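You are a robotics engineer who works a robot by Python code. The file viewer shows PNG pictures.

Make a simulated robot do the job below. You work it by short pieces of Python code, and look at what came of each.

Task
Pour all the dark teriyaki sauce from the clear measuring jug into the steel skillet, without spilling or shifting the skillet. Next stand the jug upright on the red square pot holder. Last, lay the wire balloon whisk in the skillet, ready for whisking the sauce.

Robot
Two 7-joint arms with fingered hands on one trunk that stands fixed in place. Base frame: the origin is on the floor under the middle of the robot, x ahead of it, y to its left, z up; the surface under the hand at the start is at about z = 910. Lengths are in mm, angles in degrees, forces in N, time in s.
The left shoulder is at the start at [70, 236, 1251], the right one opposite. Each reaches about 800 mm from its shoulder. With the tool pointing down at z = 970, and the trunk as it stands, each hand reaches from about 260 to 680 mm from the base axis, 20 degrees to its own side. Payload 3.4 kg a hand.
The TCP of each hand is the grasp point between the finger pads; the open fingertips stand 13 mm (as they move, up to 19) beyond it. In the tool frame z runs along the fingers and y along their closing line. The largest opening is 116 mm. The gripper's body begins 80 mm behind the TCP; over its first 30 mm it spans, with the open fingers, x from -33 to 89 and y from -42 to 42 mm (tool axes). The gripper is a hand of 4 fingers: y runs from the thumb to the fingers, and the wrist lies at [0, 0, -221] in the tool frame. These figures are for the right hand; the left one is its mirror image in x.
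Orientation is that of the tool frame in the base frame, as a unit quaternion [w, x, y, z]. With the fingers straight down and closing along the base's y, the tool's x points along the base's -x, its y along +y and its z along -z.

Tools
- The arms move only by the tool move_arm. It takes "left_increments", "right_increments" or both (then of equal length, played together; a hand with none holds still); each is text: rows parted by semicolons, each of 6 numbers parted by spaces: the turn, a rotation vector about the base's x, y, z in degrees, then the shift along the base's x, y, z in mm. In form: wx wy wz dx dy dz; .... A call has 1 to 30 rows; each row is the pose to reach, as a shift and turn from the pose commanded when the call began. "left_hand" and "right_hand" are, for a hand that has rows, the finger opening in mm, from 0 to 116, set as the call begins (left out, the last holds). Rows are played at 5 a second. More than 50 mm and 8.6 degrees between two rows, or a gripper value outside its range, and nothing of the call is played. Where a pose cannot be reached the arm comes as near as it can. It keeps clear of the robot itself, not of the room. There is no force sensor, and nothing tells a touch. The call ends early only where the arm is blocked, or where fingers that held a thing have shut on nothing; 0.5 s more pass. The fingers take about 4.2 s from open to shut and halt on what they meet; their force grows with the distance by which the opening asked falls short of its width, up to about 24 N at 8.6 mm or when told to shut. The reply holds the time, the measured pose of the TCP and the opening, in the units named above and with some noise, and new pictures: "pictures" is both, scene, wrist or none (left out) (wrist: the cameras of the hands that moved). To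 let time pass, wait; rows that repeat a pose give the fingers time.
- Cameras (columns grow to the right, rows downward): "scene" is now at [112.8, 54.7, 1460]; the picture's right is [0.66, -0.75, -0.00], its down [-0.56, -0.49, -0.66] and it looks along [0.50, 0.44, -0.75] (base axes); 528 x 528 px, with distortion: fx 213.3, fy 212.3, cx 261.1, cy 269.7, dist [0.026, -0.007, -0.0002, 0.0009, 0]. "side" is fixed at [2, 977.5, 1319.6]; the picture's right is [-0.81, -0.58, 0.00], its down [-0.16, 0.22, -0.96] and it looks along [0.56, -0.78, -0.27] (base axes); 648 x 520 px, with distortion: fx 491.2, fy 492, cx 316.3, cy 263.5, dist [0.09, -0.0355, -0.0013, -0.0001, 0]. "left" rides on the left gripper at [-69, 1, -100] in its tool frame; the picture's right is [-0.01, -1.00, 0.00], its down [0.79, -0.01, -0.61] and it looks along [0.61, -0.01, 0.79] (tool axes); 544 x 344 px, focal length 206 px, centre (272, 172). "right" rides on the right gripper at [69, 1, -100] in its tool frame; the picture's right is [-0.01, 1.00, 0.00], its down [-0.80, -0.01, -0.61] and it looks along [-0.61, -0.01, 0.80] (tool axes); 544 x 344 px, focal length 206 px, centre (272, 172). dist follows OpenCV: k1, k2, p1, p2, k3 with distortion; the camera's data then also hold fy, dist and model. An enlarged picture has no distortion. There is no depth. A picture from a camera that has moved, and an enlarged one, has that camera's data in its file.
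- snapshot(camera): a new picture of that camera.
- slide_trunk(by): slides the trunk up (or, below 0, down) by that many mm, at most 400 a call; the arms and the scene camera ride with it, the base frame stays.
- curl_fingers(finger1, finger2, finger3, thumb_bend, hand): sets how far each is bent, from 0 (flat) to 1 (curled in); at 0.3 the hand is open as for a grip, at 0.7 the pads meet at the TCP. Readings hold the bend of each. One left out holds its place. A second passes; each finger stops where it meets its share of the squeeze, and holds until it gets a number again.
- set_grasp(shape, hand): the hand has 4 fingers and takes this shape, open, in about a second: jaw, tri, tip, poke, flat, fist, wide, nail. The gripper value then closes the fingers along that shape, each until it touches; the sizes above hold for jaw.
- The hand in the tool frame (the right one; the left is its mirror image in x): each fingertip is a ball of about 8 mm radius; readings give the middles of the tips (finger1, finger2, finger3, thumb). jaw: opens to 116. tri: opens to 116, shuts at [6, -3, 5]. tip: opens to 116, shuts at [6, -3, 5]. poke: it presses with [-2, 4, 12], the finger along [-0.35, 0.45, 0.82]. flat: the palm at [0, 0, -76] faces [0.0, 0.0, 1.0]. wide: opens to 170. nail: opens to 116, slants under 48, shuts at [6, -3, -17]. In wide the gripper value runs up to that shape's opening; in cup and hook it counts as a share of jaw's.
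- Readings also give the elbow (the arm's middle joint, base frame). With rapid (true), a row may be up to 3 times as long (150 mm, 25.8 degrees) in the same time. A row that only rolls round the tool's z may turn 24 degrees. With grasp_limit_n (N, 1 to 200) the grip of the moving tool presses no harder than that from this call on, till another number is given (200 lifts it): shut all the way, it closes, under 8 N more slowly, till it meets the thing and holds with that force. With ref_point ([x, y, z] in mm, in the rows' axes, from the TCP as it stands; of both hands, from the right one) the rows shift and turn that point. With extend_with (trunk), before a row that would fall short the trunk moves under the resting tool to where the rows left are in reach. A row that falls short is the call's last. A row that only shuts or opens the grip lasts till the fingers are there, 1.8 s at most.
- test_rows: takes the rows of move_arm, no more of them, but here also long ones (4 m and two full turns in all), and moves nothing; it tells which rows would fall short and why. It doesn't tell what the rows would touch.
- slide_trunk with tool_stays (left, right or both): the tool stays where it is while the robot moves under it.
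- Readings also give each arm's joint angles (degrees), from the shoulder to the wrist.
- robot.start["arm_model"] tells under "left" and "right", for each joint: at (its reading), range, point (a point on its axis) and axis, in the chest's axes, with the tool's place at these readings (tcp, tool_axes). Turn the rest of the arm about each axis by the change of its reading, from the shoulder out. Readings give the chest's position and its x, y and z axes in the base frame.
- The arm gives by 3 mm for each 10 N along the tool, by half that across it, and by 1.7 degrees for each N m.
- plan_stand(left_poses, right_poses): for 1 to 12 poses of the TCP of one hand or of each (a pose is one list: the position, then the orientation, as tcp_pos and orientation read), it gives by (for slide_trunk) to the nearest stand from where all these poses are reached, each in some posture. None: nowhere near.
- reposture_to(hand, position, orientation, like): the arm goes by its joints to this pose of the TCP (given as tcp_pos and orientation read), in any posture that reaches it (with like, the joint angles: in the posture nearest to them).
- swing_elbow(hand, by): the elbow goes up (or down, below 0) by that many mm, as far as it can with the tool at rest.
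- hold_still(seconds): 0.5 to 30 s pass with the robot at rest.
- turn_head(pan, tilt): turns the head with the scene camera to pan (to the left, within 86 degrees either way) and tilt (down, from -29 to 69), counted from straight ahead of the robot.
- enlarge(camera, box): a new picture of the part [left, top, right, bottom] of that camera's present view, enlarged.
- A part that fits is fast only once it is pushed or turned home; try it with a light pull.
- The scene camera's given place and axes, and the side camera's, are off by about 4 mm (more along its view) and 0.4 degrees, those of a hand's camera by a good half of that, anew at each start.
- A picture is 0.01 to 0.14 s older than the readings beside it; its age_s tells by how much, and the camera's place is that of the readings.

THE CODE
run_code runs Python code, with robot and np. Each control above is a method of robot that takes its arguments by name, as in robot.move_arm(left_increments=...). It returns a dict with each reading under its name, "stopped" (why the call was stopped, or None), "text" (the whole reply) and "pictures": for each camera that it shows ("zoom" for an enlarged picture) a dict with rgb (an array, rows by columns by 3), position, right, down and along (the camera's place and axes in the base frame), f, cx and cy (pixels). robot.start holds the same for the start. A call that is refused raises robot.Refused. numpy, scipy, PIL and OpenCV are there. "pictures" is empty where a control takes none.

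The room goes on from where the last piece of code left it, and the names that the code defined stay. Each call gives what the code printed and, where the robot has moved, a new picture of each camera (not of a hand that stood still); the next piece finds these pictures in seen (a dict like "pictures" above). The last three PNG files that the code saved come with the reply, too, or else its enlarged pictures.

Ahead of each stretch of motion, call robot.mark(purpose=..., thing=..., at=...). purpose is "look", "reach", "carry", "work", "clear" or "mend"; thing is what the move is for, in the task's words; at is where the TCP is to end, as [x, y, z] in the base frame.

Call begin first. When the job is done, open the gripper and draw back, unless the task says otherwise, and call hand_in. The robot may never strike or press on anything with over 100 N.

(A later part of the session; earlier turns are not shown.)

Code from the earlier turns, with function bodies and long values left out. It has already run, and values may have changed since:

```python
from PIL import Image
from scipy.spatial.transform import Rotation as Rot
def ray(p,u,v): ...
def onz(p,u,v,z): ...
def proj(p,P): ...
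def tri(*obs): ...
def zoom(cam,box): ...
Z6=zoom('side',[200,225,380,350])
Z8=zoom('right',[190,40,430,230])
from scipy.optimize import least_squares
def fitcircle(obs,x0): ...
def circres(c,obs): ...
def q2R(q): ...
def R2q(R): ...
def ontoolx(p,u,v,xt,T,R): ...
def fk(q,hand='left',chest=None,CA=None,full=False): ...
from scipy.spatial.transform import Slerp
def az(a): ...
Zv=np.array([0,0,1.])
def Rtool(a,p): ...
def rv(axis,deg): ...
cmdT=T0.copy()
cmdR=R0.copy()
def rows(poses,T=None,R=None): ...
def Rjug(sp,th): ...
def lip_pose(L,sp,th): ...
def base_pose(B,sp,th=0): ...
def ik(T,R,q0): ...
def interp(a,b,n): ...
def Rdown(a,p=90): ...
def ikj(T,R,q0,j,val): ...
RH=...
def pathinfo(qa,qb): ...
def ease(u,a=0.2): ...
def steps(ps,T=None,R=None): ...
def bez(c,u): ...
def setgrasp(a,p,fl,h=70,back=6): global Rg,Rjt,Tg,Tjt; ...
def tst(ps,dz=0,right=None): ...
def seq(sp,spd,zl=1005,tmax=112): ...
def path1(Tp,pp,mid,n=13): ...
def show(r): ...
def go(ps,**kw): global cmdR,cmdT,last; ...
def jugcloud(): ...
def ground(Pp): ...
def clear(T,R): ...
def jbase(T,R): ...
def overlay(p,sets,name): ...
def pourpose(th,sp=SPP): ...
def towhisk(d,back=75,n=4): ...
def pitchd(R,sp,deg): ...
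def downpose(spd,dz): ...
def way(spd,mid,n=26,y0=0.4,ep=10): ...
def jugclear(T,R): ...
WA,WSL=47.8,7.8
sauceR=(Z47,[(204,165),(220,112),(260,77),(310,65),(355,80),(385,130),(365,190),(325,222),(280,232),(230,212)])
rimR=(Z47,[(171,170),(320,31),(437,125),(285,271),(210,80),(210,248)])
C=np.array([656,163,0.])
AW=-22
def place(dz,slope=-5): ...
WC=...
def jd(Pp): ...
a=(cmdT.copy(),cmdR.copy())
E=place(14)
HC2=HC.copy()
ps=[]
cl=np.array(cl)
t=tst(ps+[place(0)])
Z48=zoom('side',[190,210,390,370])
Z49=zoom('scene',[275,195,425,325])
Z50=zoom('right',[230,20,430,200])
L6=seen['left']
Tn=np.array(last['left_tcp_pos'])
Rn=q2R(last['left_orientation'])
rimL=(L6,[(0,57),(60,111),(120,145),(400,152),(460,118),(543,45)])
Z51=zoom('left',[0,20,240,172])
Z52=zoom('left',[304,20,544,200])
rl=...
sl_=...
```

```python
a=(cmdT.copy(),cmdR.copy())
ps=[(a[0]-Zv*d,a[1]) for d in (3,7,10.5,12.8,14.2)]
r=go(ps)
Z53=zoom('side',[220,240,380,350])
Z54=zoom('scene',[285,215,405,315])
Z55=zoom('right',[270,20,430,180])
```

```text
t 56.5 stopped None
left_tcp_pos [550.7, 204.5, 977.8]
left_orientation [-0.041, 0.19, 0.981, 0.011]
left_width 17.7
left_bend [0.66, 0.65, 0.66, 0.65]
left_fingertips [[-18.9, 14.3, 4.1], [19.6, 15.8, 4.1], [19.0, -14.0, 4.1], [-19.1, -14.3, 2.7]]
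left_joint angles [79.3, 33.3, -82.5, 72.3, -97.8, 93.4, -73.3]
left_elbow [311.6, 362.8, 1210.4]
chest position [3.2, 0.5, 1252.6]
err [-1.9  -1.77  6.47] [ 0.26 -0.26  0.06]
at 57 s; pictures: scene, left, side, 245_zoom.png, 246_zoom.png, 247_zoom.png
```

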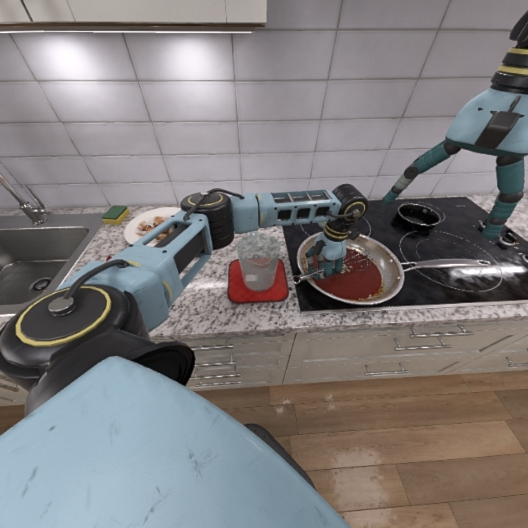

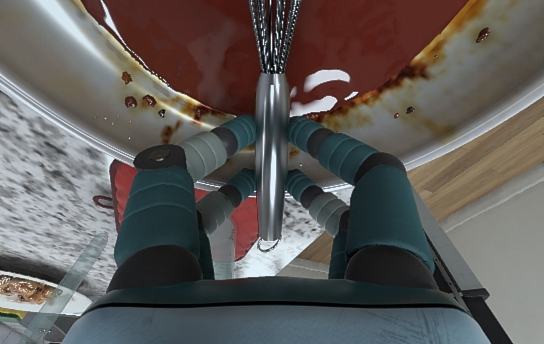

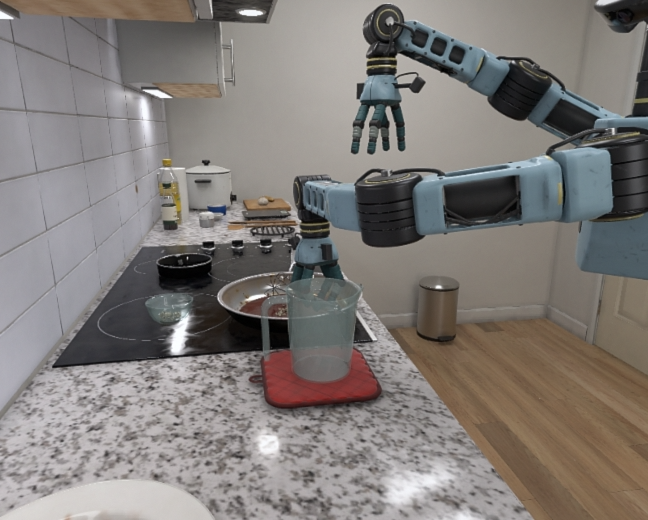

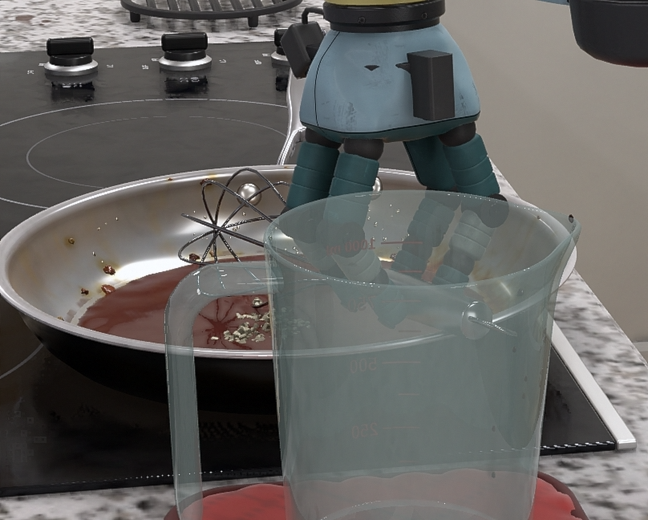

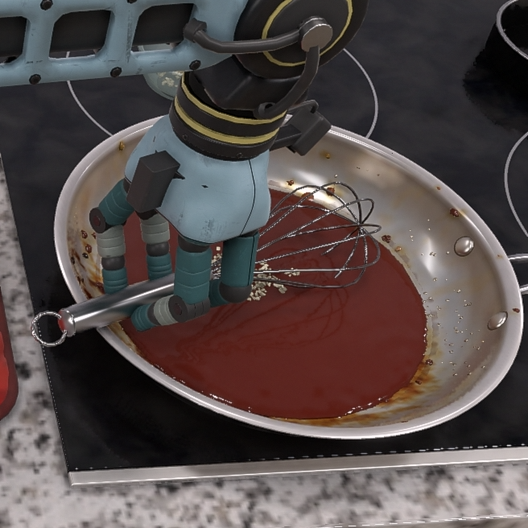

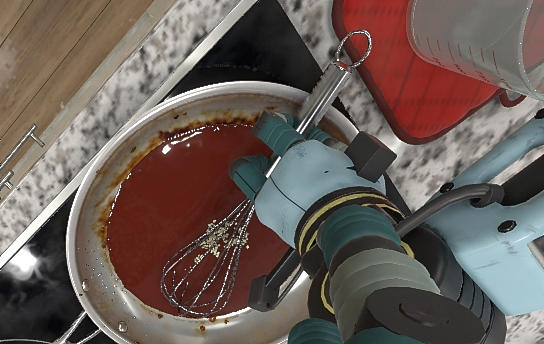

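```python
Z56=zoom('side',[200,225,380,350])
Z57=zoom('right',[190,40,430,230])
print('pan handle hole',tri((Z6,354,85),(Z8,87,312)))
```

```text
pan handle hole (array([ 859.97, -130.81, 1004.04]), [1.8, 1.8])
at 57 s; pictures: 249_zoom.png, 250_zoom.png
```

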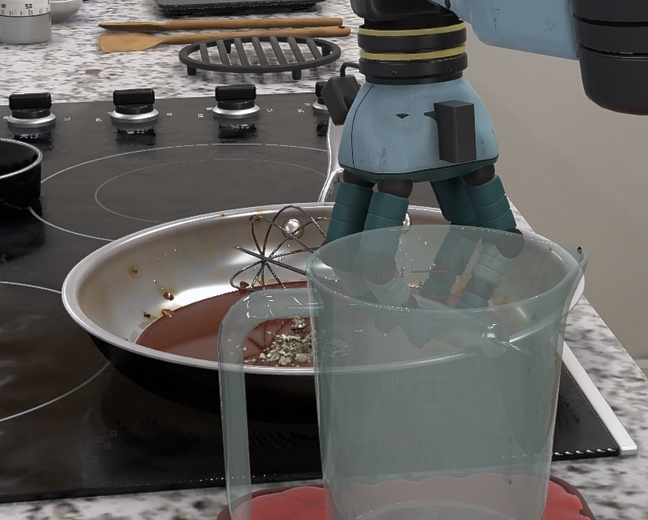

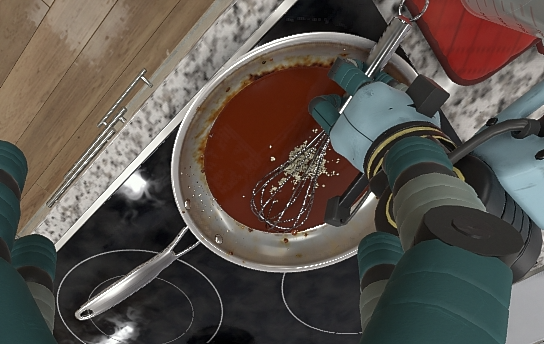

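```python
a=(cmdT+Zv*3.5,cmdR.copy());Te=np.array([540,285,1125.]);Re=Rtool(AW,85)
sl=Slerp([0,1],Rot.from_matrix([a[1],Re]))
ps=[a]*4+[(bez([a[0],a[0]+[3,2,75],Te],u),sl(float(u)**2).as_matrix()) for u in ease(np.linspace(0,1,11)[1:],0.35)]
t=tst(ps);print(steps(ps),t,[jd(HC2@R.T+T) for T,R in ps]);assert 'every' in t
robot.mark(purpose='clear',thing='wire balloon whisk',at=[float(v) for v in Te])
r=go(ps,left_hand=60)
Z58=zoom('side',[200,240,400,415])
Z59=zoom('scene',[215,190,425,330])
Z60=zoom('right',[190,20,450,230])
```

```text
(np.float64(28.0), np.float64(2.16)) every row is in reach [81, 81, 81, 81, 81, 80, 78, 74, 72, 61, 54, 55, 58, 60]
t 60.3 stopped None
left_tcp_pos [537.9, 283.1, 1126.2]
left_orientation [0.042, 0.19, 0.981, -0.009]
left_width 59.3
left_bend [0.5, 0.5, 0.5, 0.48]
left_fingertips [[-19.2, 37.3, 3.9], [19.4, 38.0, 4.9], [18.8, -37.6, 4.4], [-19.5, -38.1, 4.0]]
left_joint angles [90.4, 51.2, -73.3, 86.3, -92.1, 102.1, -77.3]
left_elbow [262.6, 430.5, 1261.9]
chest position [3.8, 1.7, 1251.3]
err [-2.1 -1.9  1.2] [-0.06  0.11  0.07]
at 60 s; pictures: scene, left, side, 253_zoom.png, 254_zoom.png, 255_zoom.png
```

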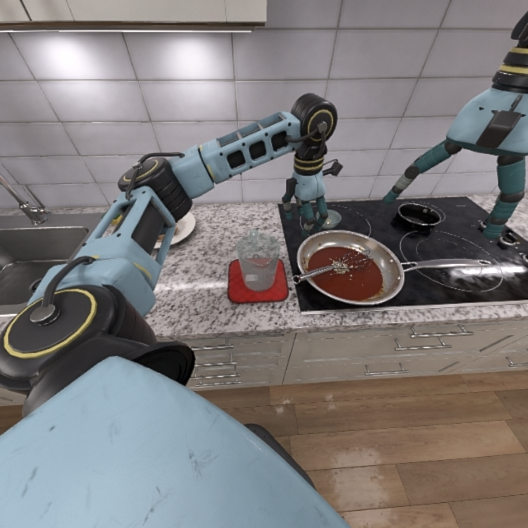

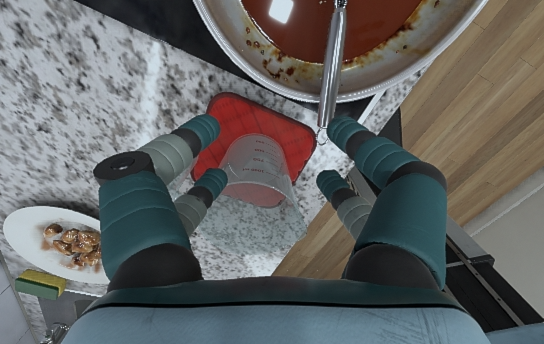

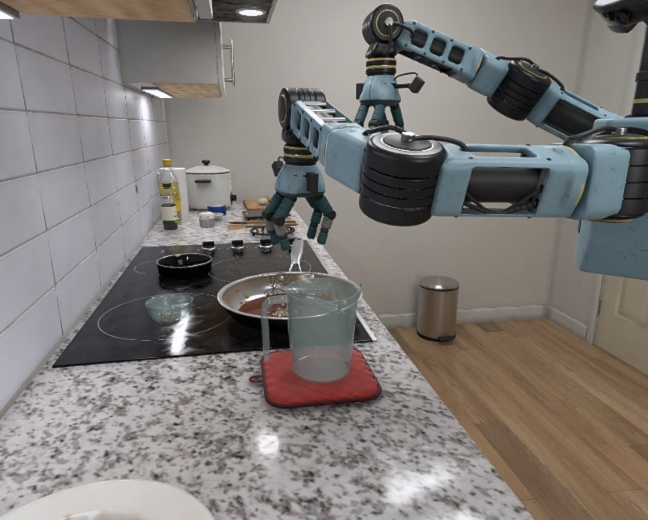

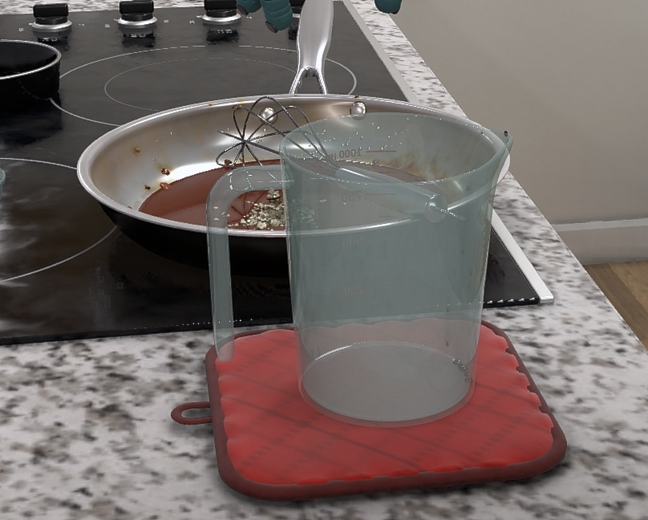

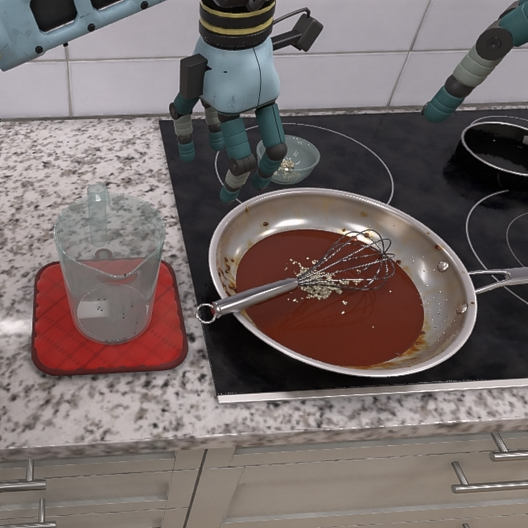

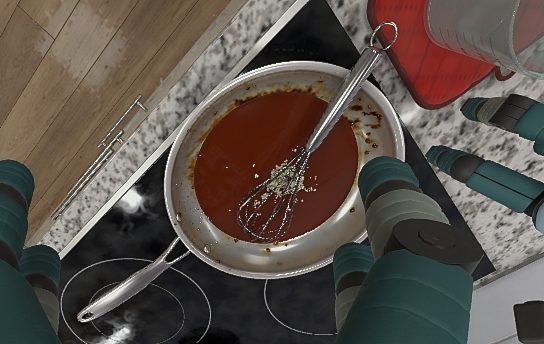

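```python
Z61=zoom('right',[190,40,430,230])
Image.fromarray(np.vstack([Z8['rgb'],Z61['rgb']]).astype(np.uint8)).save('cmp.png')
Z62=zoom('scene',[225,220,300,310]);Image.fromarray(Z62['rgb'].astype(np.uint8)).save('jug.png')
Z63=zoom('scene',[285,215,415,320]);Image.fromarray(Z63['rgb'].astype(np.uint8)).save('pan.png')
```

```text
at 60 s; pictures: cmp.png, jug.png, pan.png
```

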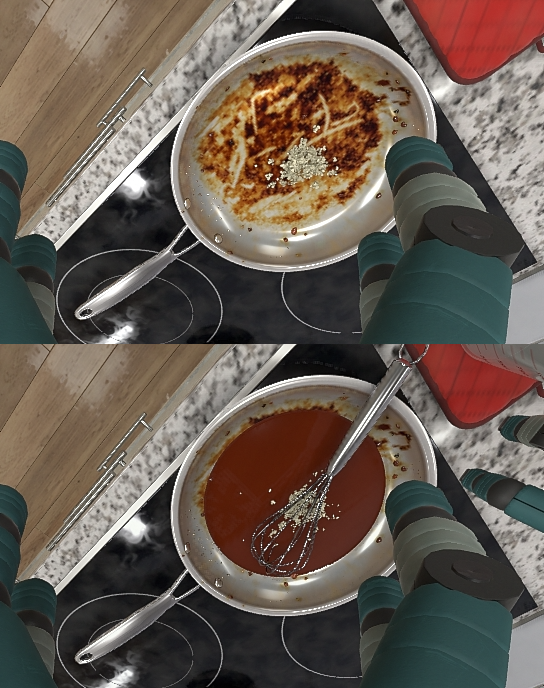

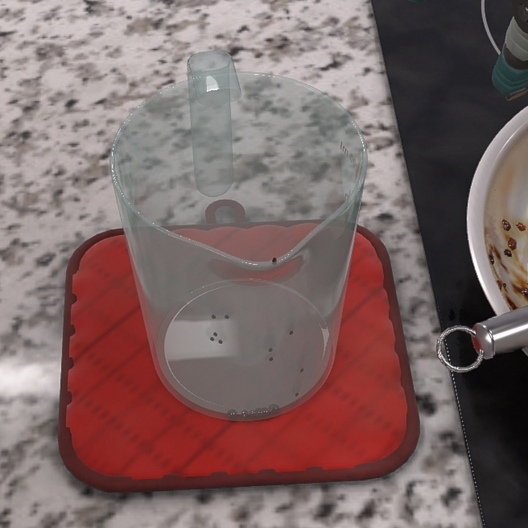

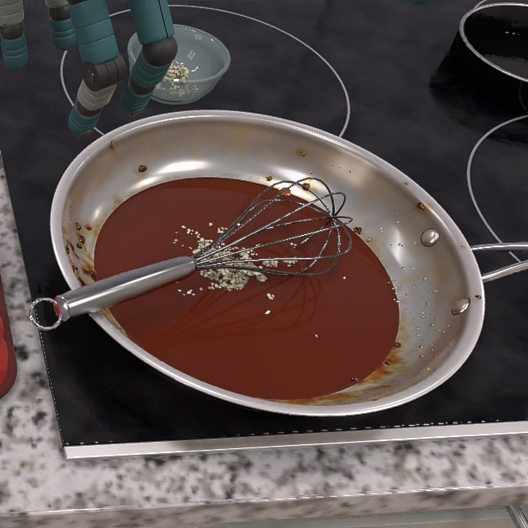

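```python
print('tip',tri((Z58,246,140),(Z63,333,218)))
Z64=zoom('side',[250,262,320,322])
```

```text
tip (array([735.01, 126.82, 948.9 ]), [2.9, 2.9])
at 60 s; pictures: 260_zoom.png
```

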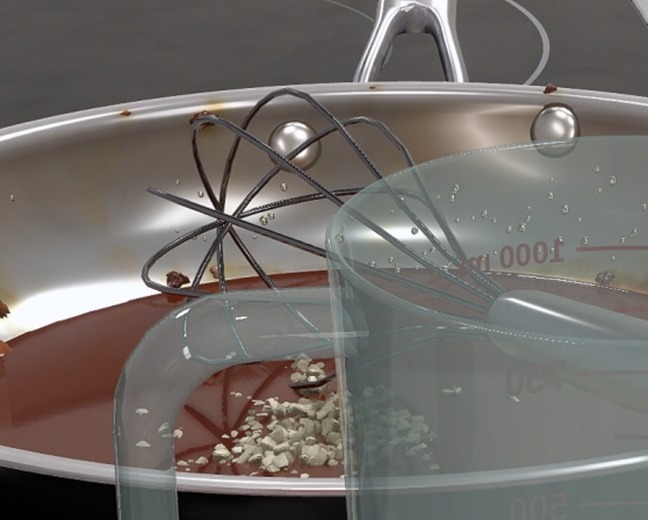

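Request:
hand_in()

```text
Handed in.
```

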